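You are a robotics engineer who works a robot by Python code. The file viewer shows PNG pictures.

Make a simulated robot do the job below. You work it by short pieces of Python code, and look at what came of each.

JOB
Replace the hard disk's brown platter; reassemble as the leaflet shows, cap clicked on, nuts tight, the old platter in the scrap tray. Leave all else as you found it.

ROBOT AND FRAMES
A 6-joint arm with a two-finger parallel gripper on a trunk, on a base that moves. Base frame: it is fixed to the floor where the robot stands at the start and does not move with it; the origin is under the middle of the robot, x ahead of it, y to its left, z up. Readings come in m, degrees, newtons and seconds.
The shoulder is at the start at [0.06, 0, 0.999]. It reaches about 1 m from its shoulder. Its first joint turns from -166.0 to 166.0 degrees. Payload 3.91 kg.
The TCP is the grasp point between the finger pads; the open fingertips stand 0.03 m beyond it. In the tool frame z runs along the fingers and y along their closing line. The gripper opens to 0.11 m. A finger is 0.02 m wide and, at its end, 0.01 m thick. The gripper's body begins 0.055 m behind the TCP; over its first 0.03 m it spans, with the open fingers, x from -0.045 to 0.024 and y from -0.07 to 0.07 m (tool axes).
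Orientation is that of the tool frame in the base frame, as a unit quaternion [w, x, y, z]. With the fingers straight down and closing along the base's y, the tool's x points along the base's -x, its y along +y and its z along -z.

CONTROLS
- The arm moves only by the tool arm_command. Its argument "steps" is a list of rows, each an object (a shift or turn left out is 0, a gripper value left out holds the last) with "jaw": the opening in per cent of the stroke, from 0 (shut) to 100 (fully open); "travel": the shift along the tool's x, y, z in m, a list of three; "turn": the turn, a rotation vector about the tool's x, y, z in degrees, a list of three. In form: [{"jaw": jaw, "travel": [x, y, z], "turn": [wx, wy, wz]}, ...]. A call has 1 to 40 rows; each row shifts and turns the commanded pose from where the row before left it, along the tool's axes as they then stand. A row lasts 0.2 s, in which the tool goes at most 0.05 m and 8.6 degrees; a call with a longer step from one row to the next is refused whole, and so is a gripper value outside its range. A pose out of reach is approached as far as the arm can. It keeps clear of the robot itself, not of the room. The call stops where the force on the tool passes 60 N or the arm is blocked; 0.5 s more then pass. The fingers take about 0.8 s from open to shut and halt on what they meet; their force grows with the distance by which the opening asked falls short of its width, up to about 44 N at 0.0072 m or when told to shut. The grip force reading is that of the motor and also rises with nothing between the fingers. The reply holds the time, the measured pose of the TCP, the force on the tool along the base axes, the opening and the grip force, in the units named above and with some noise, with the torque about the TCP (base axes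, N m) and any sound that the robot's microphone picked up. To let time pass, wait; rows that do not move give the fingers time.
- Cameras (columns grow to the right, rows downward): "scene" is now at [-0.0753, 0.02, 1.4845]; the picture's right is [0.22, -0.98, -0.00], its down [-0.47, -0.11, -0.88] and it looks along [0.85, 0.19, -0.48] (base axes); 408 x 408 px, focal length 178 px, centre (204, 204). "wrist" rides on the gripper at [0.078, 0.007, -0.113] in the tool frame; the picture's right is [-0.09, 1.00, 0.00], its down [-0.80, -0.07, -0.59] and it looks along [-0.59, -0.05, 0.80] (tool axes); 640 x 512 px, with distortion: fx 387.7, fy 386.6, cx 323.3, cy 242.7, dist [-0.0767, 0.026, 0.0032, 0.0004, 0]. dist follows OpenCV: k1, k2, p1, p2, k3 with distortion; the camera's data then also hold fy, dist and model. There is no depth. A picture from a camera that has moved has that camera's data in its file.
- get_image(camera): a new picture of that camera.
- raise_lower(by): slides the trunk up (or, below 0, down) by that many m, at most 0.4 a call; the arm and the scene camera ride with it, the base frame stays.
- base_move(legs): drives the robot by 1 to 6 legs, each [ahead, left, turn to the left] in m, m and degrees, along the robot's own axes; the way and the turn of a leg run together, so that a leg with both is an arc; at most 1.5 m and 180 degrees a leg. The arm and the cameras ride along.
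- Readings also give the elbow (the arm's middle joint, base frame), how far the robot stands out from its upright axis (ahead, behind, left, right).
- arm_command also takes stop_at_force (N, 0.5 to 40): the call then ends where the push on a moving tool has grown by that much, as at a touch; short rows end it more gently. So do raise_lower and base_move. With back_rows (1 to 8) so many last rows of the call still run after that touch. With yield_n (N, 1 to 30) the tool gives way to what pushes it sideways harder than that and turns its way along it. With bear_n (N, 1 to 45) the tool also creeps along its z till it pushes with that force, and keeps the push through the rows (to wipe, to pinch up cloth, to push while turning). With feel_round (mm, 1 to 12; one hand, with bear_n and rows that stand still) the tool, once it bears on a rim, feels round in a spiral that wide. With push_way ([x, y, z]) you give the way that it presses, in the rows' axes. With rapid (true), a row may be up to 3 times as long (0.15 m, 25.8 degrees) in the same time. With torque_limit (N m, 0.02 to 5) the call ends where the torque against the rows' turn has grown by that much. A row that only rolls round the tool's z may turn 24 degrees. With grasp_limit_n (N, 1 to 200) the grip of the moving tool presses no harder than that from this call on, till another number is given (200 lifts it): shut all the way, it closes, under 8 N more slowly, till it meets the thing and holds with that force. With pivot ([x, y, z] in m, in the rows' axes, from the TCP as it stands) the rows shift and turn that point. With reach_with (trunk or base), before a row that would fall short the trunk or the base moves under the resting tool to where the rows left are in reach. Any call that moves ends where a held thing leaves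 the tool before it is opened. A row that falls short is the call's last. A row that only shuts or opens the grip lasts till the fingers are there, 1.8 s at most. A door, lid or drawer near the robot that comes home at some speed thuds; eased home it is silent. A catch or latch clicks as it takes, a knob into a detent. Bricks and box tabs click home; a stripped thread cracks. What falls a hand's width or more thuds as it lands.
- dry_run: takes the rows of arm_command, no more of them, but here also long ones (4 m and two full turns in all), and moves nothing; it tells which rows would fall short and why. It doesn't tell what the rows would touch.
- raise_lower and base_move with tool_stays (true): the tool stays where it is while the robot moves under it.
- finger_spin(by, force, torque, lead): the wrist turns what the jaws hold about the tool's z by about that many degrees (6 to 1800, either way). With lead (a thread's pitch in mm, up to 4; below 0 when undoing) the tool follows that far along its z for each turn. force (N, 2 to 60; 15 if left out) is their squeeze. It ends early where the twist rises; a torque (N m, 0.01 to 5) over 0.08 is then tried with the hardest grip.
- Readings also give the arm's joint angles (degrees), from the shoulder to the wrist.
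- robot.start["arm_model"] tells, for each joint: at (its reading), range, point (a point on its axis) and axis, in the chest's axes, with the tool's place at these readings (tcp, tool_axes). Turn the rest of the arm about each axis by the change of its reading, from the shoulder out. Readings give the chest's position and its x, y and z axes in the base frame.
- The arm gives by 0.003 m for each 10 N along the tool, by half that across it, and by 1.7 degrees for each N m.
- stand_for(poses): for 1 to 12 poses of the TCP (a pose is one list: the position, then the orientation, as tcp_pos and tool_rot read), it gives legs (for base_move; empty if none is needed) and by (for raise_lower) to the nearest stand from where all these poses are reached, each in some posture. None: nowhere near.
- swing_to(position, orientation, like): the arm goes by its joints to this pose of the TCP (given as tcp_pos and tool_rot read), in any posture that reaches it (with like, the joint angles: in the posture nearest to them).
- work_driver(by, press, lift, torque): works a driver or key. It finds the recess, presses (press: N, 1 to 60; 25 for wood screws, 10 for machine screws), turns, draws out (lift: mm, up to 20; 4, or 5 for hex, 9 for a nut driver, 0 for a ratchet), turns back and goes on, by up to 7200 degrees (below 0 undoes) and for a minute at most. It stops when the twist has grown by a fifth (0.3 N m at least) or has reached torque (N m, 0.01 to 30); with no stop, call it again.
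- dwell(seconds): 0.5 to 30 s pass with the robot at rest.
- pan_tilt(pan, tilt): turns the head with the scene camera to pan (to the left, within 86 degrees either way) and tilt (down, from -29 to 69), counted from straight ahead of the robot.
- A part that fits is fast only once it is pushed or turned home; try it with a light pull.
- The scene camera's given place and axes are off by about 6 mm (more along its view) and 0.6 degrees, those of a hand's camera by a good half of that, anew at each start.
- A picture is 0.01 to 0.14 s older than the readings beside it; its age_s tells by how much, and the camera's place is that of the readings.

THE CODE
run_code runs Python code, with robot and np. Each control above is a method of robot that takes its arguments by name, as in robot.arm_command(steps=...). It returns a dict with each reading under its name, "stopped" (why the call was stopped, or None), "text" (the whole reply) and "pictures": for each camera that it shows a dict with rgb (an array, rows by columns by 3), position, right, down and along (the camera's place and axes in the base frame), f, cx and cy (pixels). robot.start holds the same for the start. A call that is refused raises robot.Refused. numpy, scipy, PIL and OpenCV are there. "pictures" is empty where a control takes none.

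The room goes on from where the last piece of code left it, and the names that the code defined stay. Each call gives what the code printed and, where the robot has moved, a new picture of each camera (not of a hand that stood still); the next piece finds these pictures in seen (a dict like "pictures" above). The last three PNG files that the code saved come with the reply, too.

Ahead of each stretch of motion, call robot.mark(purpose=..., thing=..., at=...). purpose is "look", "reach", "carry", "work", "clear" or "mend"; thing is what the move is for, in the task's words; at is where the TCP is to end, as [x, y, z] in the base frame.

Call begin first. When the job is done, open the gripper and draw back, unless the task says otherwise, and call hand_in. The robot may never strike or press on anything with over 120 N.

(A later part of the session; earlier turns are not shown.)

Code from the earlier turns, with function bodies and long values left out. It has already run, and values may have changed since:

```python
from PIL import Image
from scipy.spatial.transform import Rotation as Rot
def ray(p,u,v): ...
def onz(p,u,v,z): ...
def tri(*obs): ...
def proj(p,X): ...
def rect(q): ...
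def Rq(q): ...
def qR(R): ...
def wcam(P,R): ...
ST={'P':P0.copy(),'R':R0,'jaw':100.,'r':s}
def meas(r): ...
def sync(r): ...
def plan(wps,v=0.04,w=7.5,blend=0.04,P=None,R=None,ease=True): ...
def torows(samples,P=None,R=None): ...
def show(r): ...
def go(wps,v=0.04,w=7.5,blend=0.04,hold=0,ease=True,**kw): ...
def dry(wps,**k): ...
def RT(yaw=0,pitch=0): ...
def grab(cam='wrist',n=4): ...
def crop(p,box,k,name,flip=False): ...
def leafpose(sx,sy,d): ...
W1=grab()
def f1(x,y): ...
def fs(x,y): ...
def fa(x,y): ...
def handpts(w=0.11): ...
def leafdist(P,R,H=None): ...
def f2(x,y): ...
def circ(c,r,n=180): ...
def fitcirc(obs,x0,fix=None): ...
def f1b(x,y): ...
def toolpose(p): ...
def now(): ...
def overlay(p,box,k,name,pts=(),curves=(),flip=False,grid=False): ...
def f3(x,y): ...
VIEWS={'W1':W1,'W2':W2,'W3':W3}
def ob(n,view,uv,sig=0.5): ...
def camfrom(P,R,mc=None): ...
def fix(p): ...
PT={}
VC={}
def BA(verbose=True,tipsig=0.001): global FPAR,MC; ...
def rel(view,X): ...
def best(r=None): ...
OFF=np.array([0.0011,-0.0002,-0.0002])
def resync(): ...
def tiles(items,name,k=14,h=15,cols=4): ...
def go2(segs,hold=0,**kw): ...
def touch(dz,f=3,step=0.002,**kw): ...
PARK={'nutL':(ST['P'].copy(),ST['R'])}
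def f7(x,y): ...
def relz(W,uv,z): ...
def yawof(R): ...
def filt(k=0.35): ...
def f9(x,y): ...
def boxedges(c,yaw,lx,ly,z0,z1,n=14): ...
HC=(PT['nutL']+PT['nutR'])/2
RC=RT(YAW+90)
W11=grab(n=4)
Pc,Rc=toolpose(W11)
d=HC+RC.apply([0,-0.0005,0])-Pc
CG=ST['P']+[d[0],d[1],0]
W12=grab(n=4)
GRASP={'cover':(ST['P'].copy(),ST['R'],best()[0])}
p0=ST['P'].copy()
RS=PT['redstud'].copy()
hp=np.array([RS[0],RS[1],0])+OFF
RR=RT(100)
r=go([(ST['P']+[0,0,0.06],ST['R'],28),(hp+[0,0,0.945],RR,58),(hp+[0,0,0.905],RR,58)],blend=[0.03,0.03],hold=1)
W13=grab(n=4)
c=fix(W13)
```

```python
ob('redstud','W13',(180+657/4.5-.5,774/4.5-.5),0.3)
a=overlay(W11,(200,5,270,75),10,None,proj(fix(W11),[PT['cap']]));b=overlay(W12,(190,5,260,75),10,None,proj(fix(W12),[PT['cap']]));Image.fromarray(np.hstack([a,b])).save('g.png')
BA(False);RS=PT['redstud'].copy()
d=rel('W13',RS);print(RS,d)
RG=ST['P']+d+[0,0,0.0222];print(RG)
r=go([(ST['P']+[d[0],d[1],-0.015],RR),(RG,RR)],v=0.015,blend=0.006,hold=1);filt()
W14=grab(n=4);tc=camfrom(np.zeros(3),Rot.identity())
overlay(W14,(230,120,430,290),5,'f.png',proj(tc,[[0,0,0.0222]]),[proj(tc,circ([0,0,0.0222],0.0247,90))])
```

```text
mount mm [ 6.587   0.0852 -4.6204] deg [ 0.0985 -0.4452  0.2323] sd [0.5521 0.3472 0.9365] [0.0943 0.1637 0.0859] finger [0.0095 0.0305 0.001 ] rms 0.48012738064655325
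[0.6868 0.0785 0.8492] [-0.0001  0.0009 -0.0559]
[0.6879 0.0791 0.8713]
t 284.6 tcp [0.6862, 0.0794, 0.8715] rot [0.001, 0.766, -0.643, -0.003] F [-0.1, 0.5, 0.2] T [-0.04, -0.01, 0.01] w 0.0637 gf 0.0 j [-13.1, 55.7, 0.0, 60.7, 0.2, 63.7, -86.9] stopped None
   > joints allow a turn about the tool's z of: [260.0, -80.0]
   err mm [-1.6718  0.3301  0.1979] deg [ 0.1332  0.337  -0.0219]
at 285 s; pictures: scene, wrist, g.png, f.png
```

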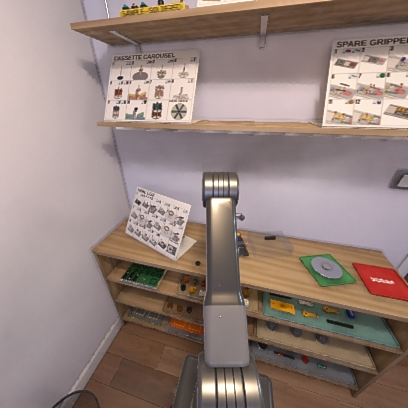

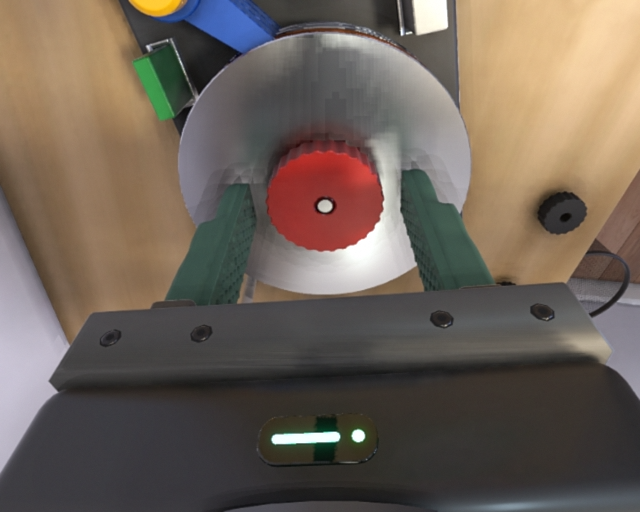

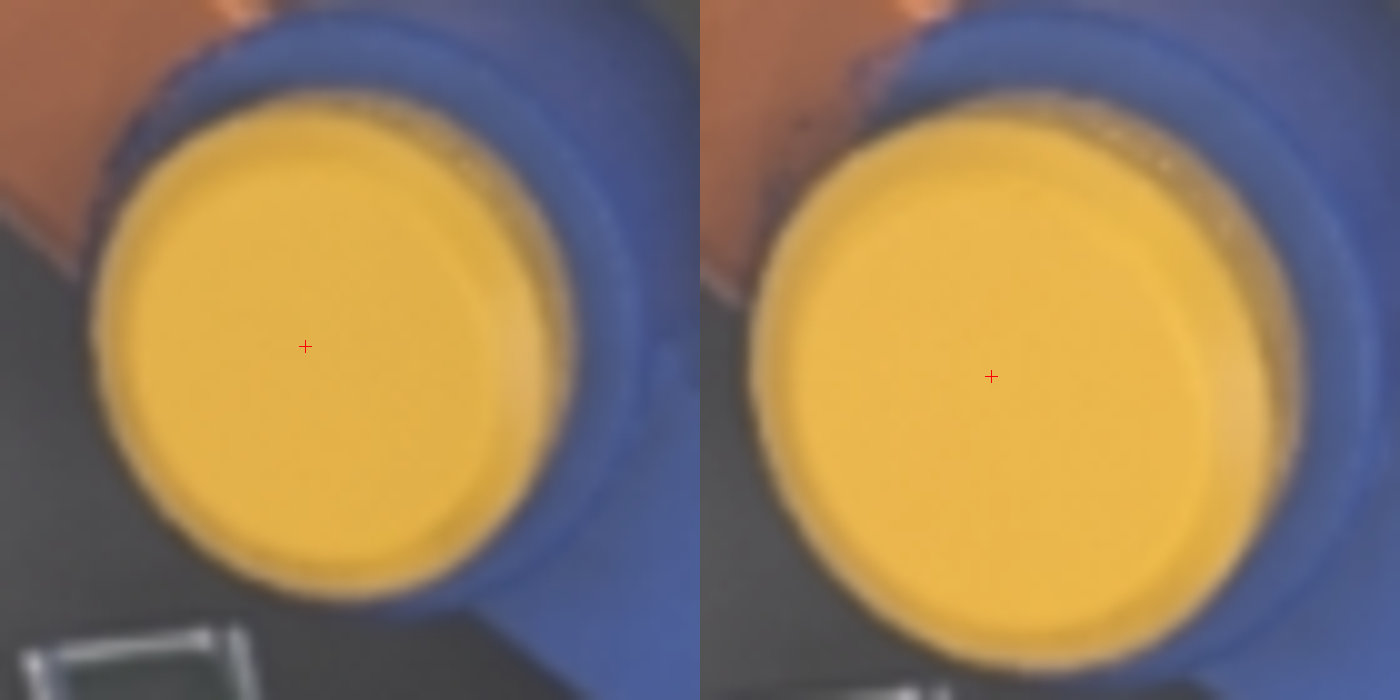

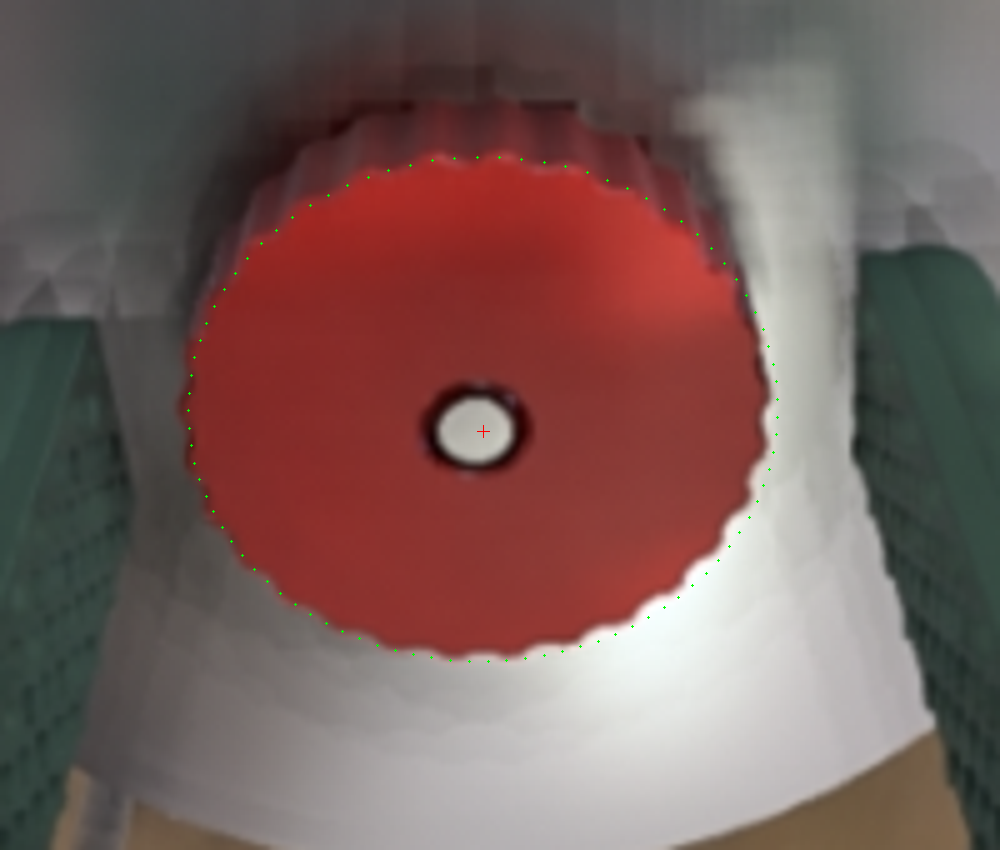

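```python
VIEWS['W14']=W14;ob('redstud','W14',(230+476/5-.5,120+430/5-.5),0.3)
ob('cap','W11',(200+312/10-.5,5+357/10-.5),0.4);VIEWS['W12']=W12;ob('cap','W12',(190+(1001-700)/10-.5,5+408/10-.5),0.4)
robot.mark(purpose='work',thing='red clamp nut',at=[float(x) for x in ST['P']])
r=go([(ST['P']+RR.apply([0,-0.0006,0]),RR,52)],grasp_limit_n=200)
GRASP['red']=(ST['P'].copy(),ST['R'],best()[0])
r=robot.finger_spin(by=-1800,force=20,torque=0.8,lead=-1.25)
show(r);sync(r)
W15=grab(n=4);print(toolpose(W15))
overlay(W15,(230,120,430,290),4,'f.png',proj(tc,[[0,0,0.0222]]),[proj(tc,circ([0,0,0.0222],0.0247,90))])
```

```text
t 285.3 tcp [0.6875, 0.0787, 0.8712] rot [0.001, 0.766, -0.643, 0.003] F [-0.3, -0.3, 0.0] T [0.01, 0.0, 0.0] w 0.0574 gf 0.0 j [-13.3, 55.6, 0.0, 61.0, -0.4, 63.1, -86.4] stopped None
   > joints allow a turn about the tool's z of: [260.0, -80.0]
   err mm [-0.7801 -0.2296 -0.224 ] deg [-0.3087 -0.1897 -0.0219]
t 359.9 tcp [0.6861, 0.0803, 0.8747] rot [0.0, 0.985, -0.172, 0.002] F [-0.7, 0.0, -0.2] T [-0.01, -0.01, 0.01] w 0.074 gf 0.0 j [-13.2, 55.3, 0.0, 60.9, 0.0, 63.6, -147.1] stopped None
   > mean force: [0.0, -0.29, -0.03]
   > fingers rolled: -960.0
   > strokes: 6
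(array([0.6877, 0.0774, 0.875 ]), Rotation.from_matrix(array([[ 0.9413, -0.3375,  0.0037],
                            [-0.3375, -0.9413,  0.0015],
                            [ 0.0029, -0.0027, -1.    ]])))
at 360 s; pictures: scene, wrist, f.png
```

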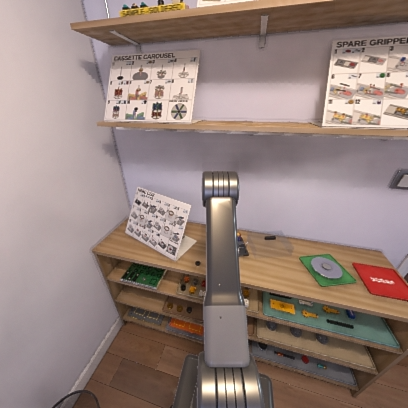

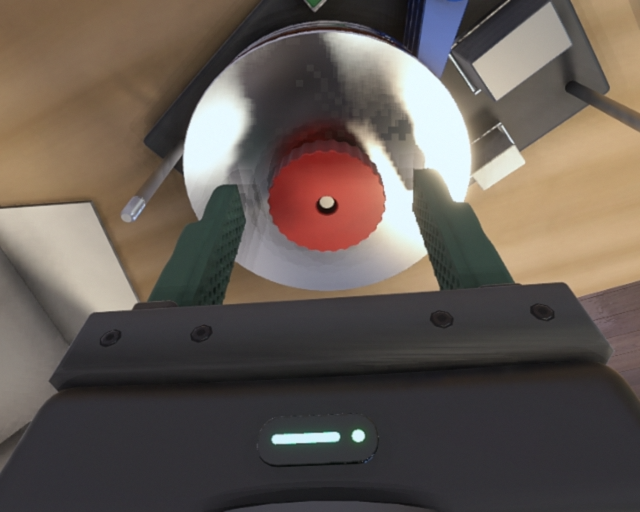

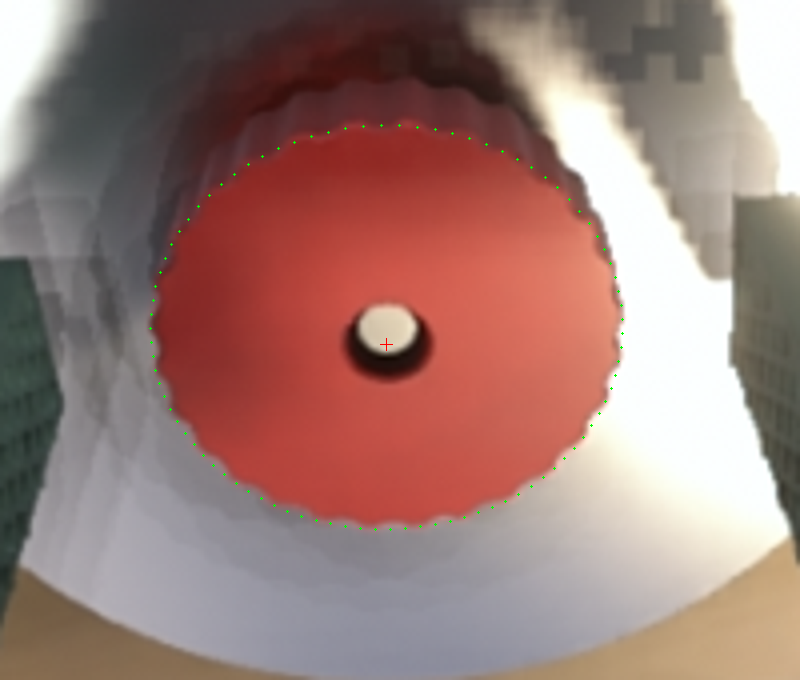

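```python
VIEWS['W15']=W15
r=robot.finger_spin(by=-900,force=20,torque=0.8,lead=-1.25)
show(r);sync(r)
W16=grab(n=4);print(toolpose(W16))
overlay(W16,(230,120,430,290),4,'f.png',proj(tc,[[0,0,0.0222]]),[proj(tc,circ([0,0,0.0222],0.0247,90))])
```

```text
t 404.9 tcp [0.6878, 0.0794, 0.884] rot [0.003, 0.985, -0.173, 0.0] F [0.1, 0.7, -0.3] T [-0.02, 0.03, 0.0] w 0.0489 gf 17.1 j [-13.2, 54.8, 0.0, 60.4, -0.3, 64.7, -146.7] stopped it has come off its thread and is still held
   > fingers rolled: -540.0
   > strokes: 4
   > stopped: it has come off its thread and is still held
(array([0.6865, 0.0784, 0.8821]), Rotation.from_matrix(array([[ 0.9398, -0.3418,  0.    ],
                            [-0.3418, -0.9398, -0.0051],
                            [ 0.0017,  0.0047, -1.    ]])))
at 405 s; pictures: scene, wrist, f.png
```

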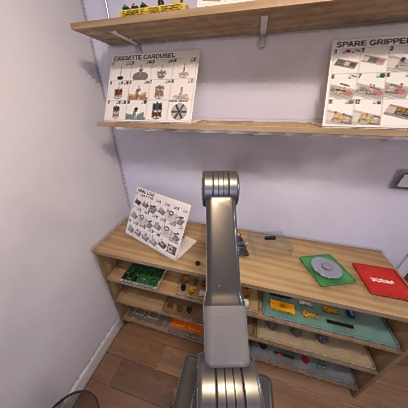

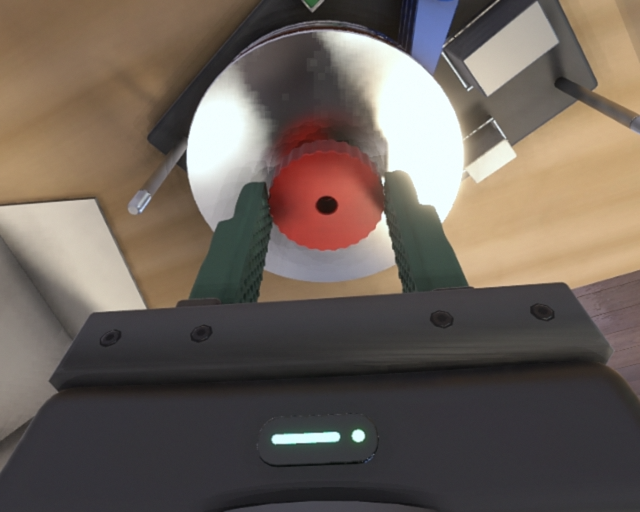

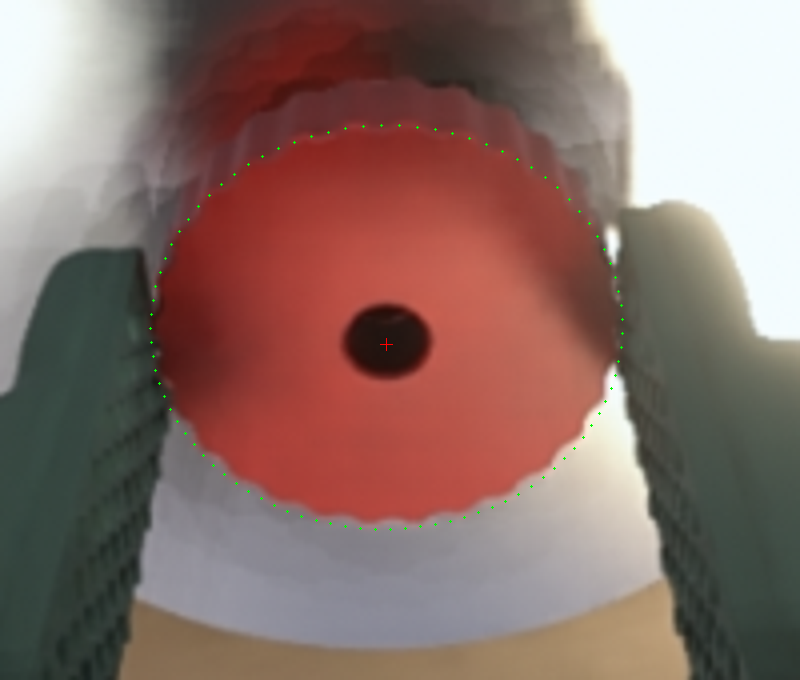

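```python
resync();ST['jaw']=0.0
p0=ST['P'].copy();Rv=RT(yawof(ST['R']));RP=RT(70)
PRD=np.array([0.575,-0.225,0])
robot.mark(purpose='carry',thing='red clamp nut',at=[0.575,-0.225,0.815])
wp=[(p0+[0,0,0.055],Rv),(PRD+[0,0,0.925],RP),(PRD+[0,0,0.822],RP)]
r=go2([([(p0+[0,0,0.008],Rv)],dict(v=0.008)),(wp,dict(blend=[0.025,0.06]))],grasp_limit_n=25)
filt()
r=touch(0.014,3)
PARK['red']=(ST['P'].copy(),ST['R'],best()[0])
W17=grab(n=4)
BA(False);print(PT['cap'])
```

```text
t 409.4 tcp [0.5752, -0.223, 0.8218] rot [0.0, -0.575, 0.818, -0.001] F [0.9, 1.0, -1.9] T [0.02, 0.01, -0.03] w 0.0486 gf 25.8 j [16.8, 52.9, 0.0, 77.4, -0.2, 49.5, -86.8] stopped None
   > joints allow a turn about the tool's z of: [260.0, -80.0]
   err mm [ 0.2  2.  -0.2] deg [-0.0939 -0.0657  0.2094]
t 411.0 tcp [0.5726, -0.2246, 0.8141] rot [0.0, -0.575, 0.818, -0.001] F [0.6, -0.6, -0.1] T [0.0, 0.01, 0.04] w 0.0486 gf 25.7 j [16.8, 53.5, 0.0, 77.6, -0.2, 48.7, -86.8] stopped stopped in row 5: the force on the tool changed by as much as was asked; the commanded pose now lies on the row's line, as far along as the tool got
   > joints allow a turn about the tool's z of: [260.0, -80.0]
   > stopped in row 5: the force on the tool changed by as much as was asked; the commanded pose now lies on the row's line, as far along as the tool got
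   cam pose [ 0.5732 -0.2246  0.8139] cmd [ 0.5753 -0.2247  0.8138]
mount mm [ 6.6648 -0.0029 -4.7445] deg [ 0.082  -0.4466  0.2045] sd [0.5409 0.3401 0.9284] [0.0928 0.1611 0.0835] finger [0.0095 0.0305 0.001 ] rms 0.47839609065544
[0.7477 0.001  0.849 ]
at 411 s; pictures: scene, wrist
```

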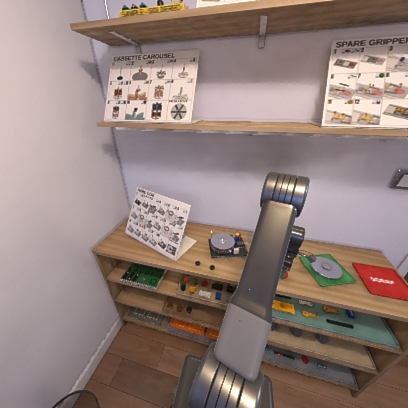

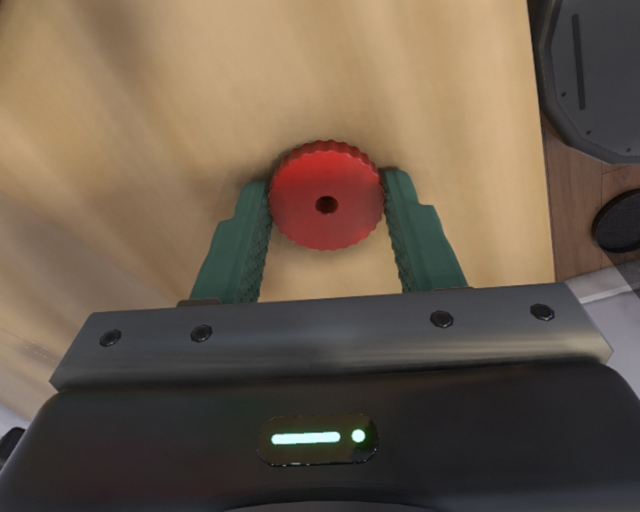

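```python
robot.mark(purpose='clear',thing='red clamp nut',at=[0.575,-0.225,0.87])
r=robot.arm_command(steps=[{'jaw':55}]);ST['jaw']=55.
CAP=PT['cap'].copy();RK=RT(72)
robot.mark(purpose='reach',thing='yellow cap',at=[float(CAP[0]),float(CAP[1]),0.871])
hp=np.array([CAP[0],CAP[1],0])+OFF
r=go([(ST['P']+[0,0,0.115],ST['R'],55),(hp+[0,0,0.935],RK,31),(hp+[0,0,0.90],RK,31)],blend=[0.06,0.03],hold=1);filt()
W18=grab(n=4);c=fix(W18);VIEWS['W18']=W18
overlay(W18,(250,90,450,260),6,'g.png',proj(c,[CAP]),curves=[proj(c,circ(CAP,0.009,60))])
```

```text
t 415.0 tcp [0.7478, 0.0005, 0.9003] rot [0.002, -0.586, 0.81, 0.002] F [-0.3, 0.8, 1.0] T [-0.04, -0.02, 0.05] w 0.0338 gf 0.0 j [-5.5, 60.6, 0.0, 45.1, 0.3, 74.2, -66.4] stopped None
   > joints allow a turn about the tool's z of: [230.0, -100.0]
   err mm [-1.0281 -0.292   0.5   ] deg [ 0.3202 -0.0507 -0.2318]
at 415 s; pictures: scene, wrist, g.png
```

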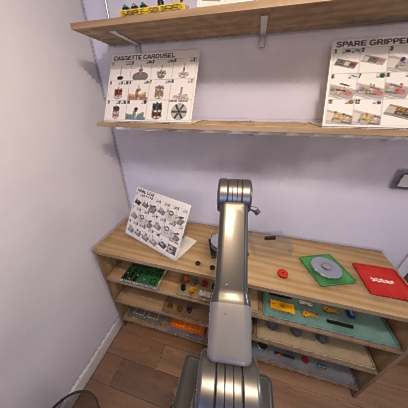

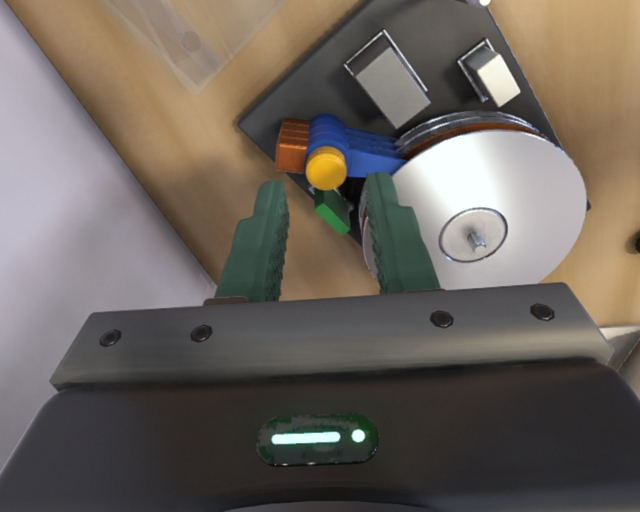

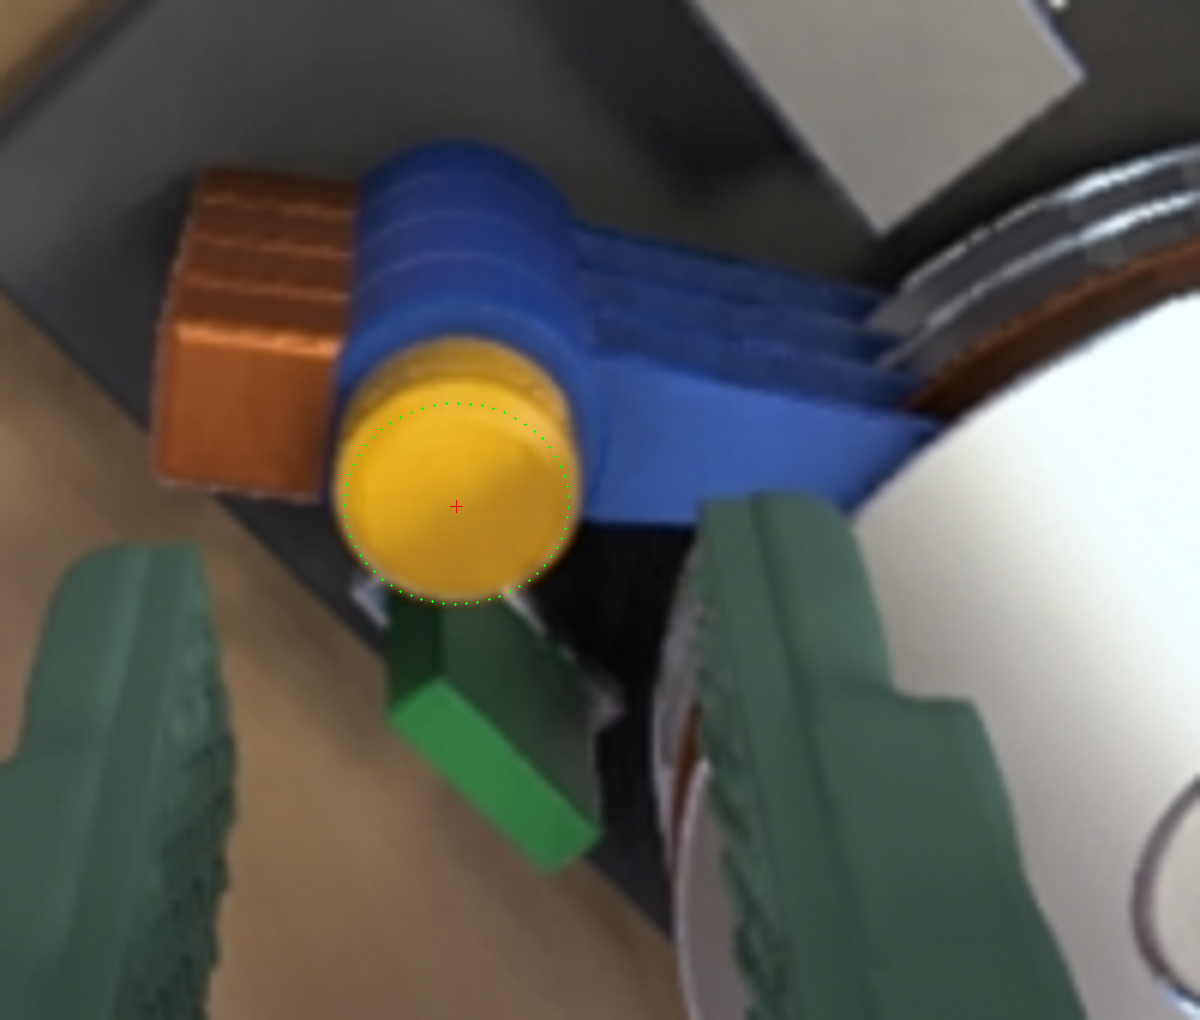

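```python
ob('cap','W18',(250+458/6-.5,90+509/6-.5),0.5)
ob('redstud','W18',(478.5,242.5),1.5)
ob('greenA','W18',(250+443/6-.5,90+679/6-.5),0.6)
ob('greyFL','W18',(250+1085/6-.5,90+75/6-.5),0.6);ob('greyBL','W18',(250+884/6-.5,90+236/6-.5),0.6)
ob('greyFL','W1',f1(733,322),0.8);ob('greyFL','W9',f9(860,688),0.8)
BA(False);CAP=PT['cap'].copy();print(CAP,PT['greyFL'])
c=VC['W18'];cx,cy=CAP[:2]
cur=[proj(c,circ([cx,cy,z],r,70)) for z,r in[(0.8470,0.01),(0.837,0.01),(0.837,0.012),(0.827,0.012),(0.817,0.012),(0.807,0.012),(0.797,0.012)]]
a=overlay(W18,(290,105,370,200),10,None,curves=cur)
c=VC['W1'];cur=[proj(c,circ([cx,cy,z],r,50)) for z,r in[(0.8470,0.01),(0.837,0.01),(0.837,0.012)]]
b=overlay(W1,(283,222,333,272),19,None,curves=cur)
Image.fromarray(np.hstack([a,b])).save('f.png')
c=VC['W18'];RS=PT['redstud']
overlay(W18,(430,195,520,275),12,'g.png',curves=[proj(c,circ([RS[0],RS[1],0.837],0.02,90)),proj(c,circ([RS[0],RS[1],0.8492],0.004,30))])
```

```text
mount mm [ 6.7149 -0.043  -4.8864] deg [ 0.0715 -0.4538  0.1997] sd [0.5426 0.3366 0.9137] [0.0923 0.1646 0.0812] finger [0.0095 0.0304 0.001 ] rms 0.5863646191153661
[0.7477 0.0011 0.8494] [ 0.6889 -0.0036  0.8255]
at 415 s; pictures: f.png, g.png
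```

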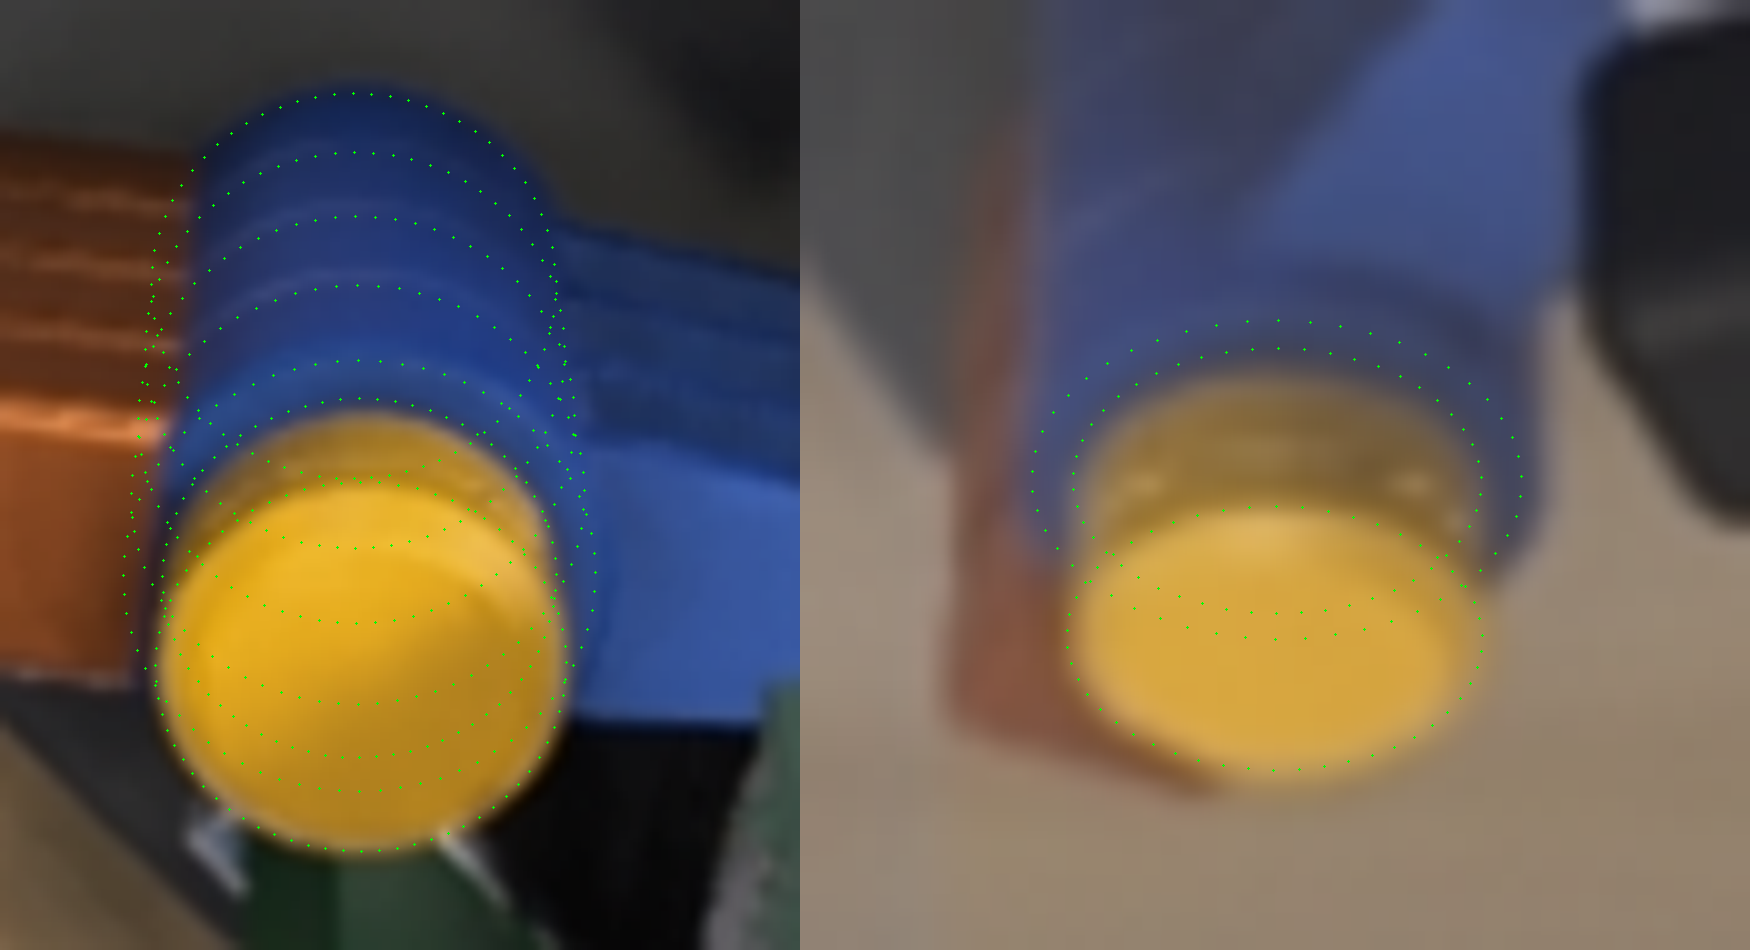

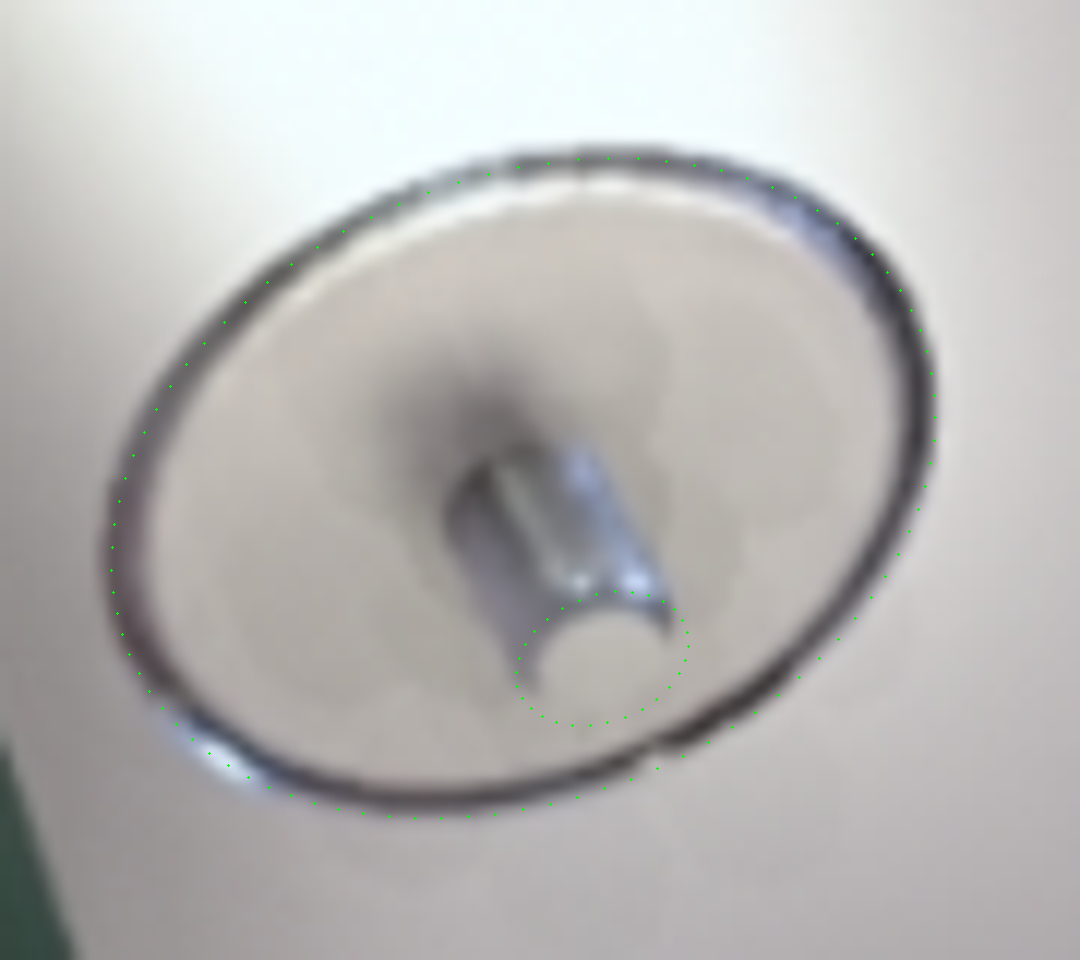

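```python
d=rel('W18',CAP);print(d)
KG=ST['P']+d+[0,0,0.0205];print(KG)
r=go([(ST['P']+[d[0],d[1],-0.014],RK),(KG,RK)],v=0.015,blend=0.006,hold=1);filt()
W19=grab(n=4);tc=camfrom(np.zeros(3),Rot.identity())
overlay(W19,(270,150,390,260),7,'f.png',proj(tc,[[0,0,0.0205]]),[proj(tc,circ([0,0,0.0229],0.01,60))])
```

```text
[-0.      0.0002 -0.0515]
[0.7488 0.0009 0.869 ]
t 416.0 tcp [0.7481, 0.0009, 0.8702] rot [0.001, -0.586, 0.81, 0.002] F [-0.3, -0.4, 0.1] T [-0.01, 0.0, 0.02] w 0.0338 gf 0.1 j [-5.4, 62.6, 0.0, 46.3, 0.3, 71.1, -66.5] stopped None
   > joints allow a turn about the tool's z of: [230.0, -100.0]
   err mm [-0.6923  0.0066  1.2363] deg [ 0.2528  0.042  -0.2318]
at 416 s; pictures: scene, wrist, f.png
```

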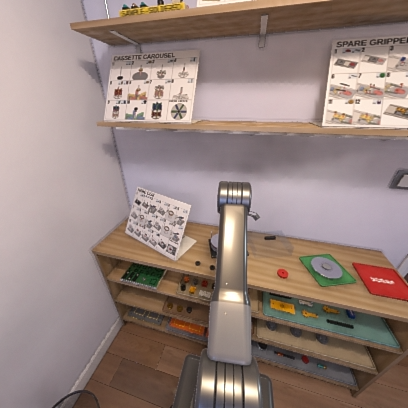

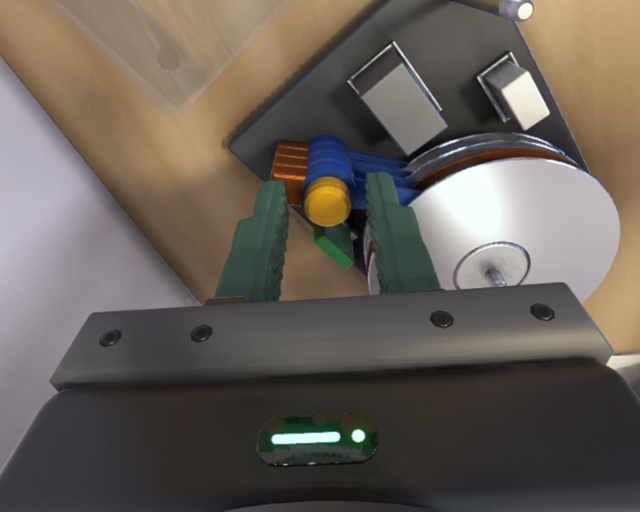

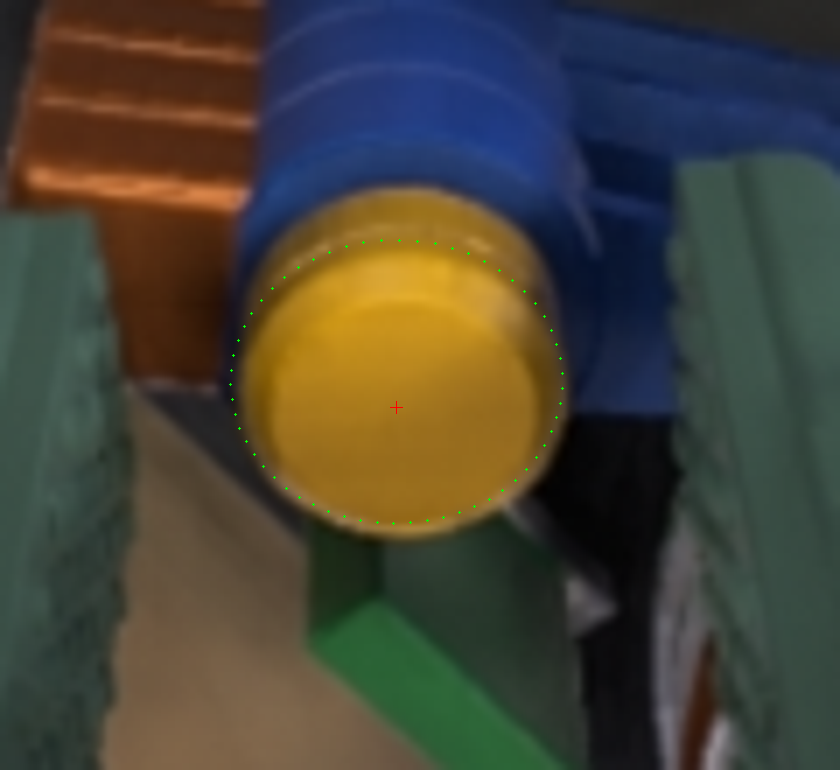

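```python
VIEWS['W19']=W19;ob('cap','W19',(270+404/7-.5,150+416/7-.5),0.4)
robot.mark(purpose='work',thing='yellow cap',at=[float(CAP[0]),float(CAP[1]),0.885])
r=go([(ST['P']+RK.apply([-0.0003,0.0004,0]),RK,24)])
r=robot.arm_command(steps=[{'jaw':0},{'travel':[0,0,0]},{'travel':[0,0,0]}],grasp_limit_n=40);ST['jaw']=0.;show(r);ST['r']=r
W20=grab(n=4)
GRASP['cap']=(ST['P'].copy(),ST['R'],best()[0]);print(GRASP['cap'])
r=go([(ST['P']+[0,0,0.014],RK)],v=0.002,ease=False,stop_at_force=25)
W21=grab(n=4)
a=overlay(W20,(250,120,410,280),5,None);b=overlay(W21,(250,120,410,280),5,None);Image.fromarray(np.hstack([a,b])).save('f.png')
```

```text
t 416.8 tcp [0.748, 0.0013, 0.8714] rot [-0.002, -0.589, 0.808, -0.002] F [-0.6, 0.3, 0.9] T [-0.01, -0.01, -0.01] w 0.0257 gf 0.0 j [-5.7, 62.5, 0.0, 46.5, -0.3, 71.0, -66.5] stopped None
   > joints allow a turn about the tool's z of: [230.0, -100.0]
   err mm [-0.4586  0.1065  2.0871] deg [-0.3202  0.0507  0.1811]
t 417.8 tcp [0.7482, 0.0012, 0.8714] rot [0.001, -0.591, 0.807, -0.003] F [2.9, 0.5, 0.3] T [-0.01, -0.01, 0.0] w 0.019 gf 44.4 j [-5.7, 62.3, 0.0, 46.9, -0.2, 70.4, -66.6] stopped None
   > mean force: [1.29, -0.21, -0.28]
   > joints allow a turn about the tool's z of: [230.0, -100.0]
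(array([0.7485, 0.0012, 0.8693]), Rotation.from_matrix(array([[-0.309 , -0.9511,  0.    ],
                            [-0.9511,  0.309 , -0.    ],
                            [-0.    , -0.    , -1.    ]])), array([0.7478, 0.0008, 0.871 ]))
t 419.7 tcp [0.7479, 0.0013, 0.8843] rot [0.002, -0.59, 0.807, -0.004] F [-0.6, -0.1, 0.3] T [0.04, 0.03, -0.01] w 0.019 gf 44.2 j [-5.6, 61.4, 0.0, 46.4, -0.2, 71.7, -66.6] stopped None
   > joints allow a turn about the tool's z of: [230.0, -100.0]
   > heard: pop
   err mm [-0.5586  0.1065  0.9871] deg [-0.2362 -0.455   0.3413]
at 420 s; pictures: scene, wrist, f.png
```

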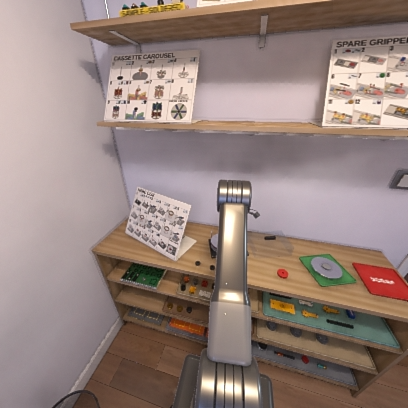

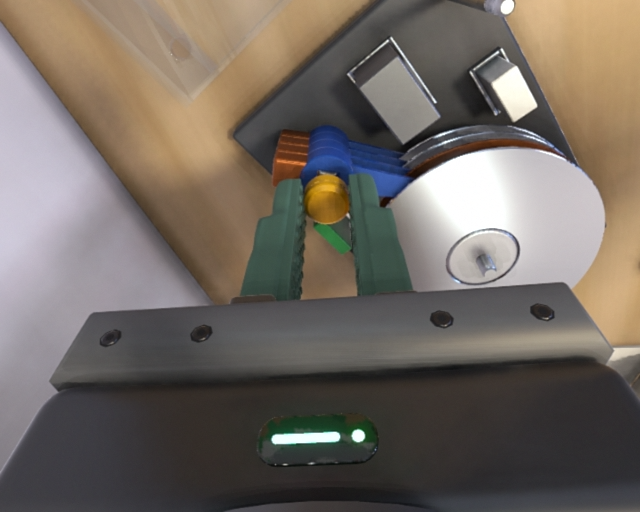

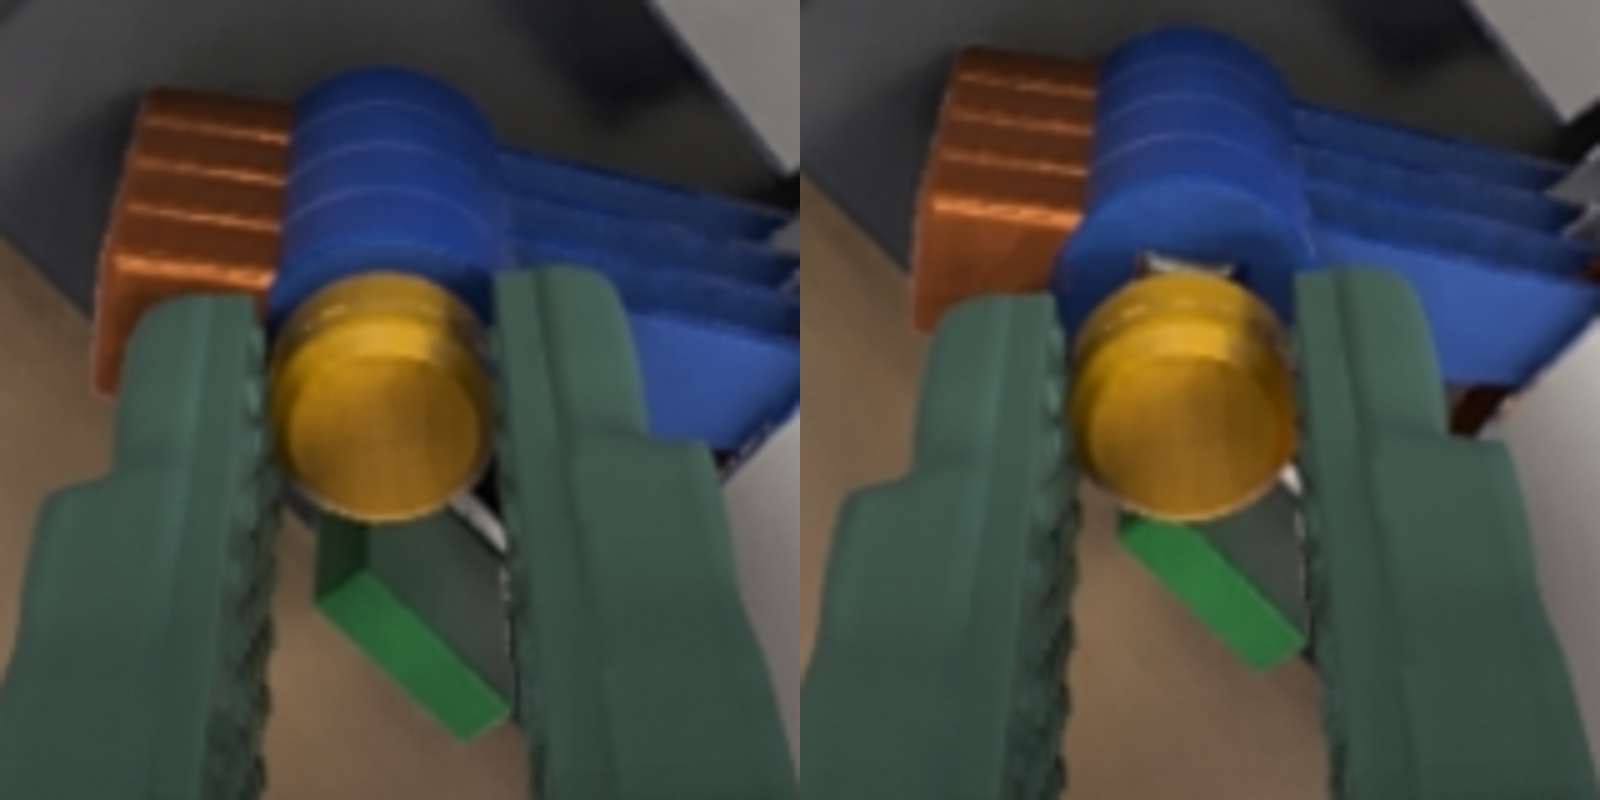

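```python
p0=ST['P'].copy();PC=np.array([0.555,0.045,0])
robot.mark(purpose='carry',thing='yellow cap',at=[0.555,0.045,0.812])
r=go([(p0+[0,0,0.035],RK),(PC+[0,0,0.915],RK),(PC+[0,0,0.819],RK)],blend=[0.025,0.05],grasp_limit_n=25)
r=touch(0.014,2.5)
PARK['cap']=(ST['P'].copy(),ST['R'],best()[0])
W22=grab(n=4);crop(W22,(0,0,440,310),3,'f.png')
```

```text
t 421.9 tcp [0.554, 0.0449, 0.8201] rot [0.001, -0.59, 0.807, -0.004] F [-1.0, -1.0, 0.2] T [-0.03, -0.01, -0.03] w 0.0191 gf 27.8 j [-12.9, 47.6, 0.0, 90.2, -0.4, 41.9, -59.2] stopped None
   > joints allow a turn about the tool's z of: [230.0, -110.0]
   err mm [-1.  -0.1  1.1] deg [-0.3036 -0.3622  0.3413]
t 423.5 tcp [0.5543, 0.0464, 0.8131] rot [0.0, -0.589, 0.808, -0.003] F [-0.2, 0.4, -1.1] T [0.0, 0.03, -0.03] w 0.0191 gf 27.1 j [-12.9, 48.5, 0.0, 90.1, -0.4, 41.1, -59.1] stopped stopped in row 5: the force on the tool changed by as much as was asked; the commanded pose now lies on the row's line, as far along as the tool got
   > joints allow a turn about the tool's z of: [230.0, -110.0]
   > stopped in row 5: the force on the tool changed by as much as was asked; the commanded pose now lies on the row's line, as far along as the tool got
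   cam pose [0.5546 0.046  0.8127] cmd [0.555  0.045  0.8127]
at 423 s; pictures: scene, wrist, f.png
```

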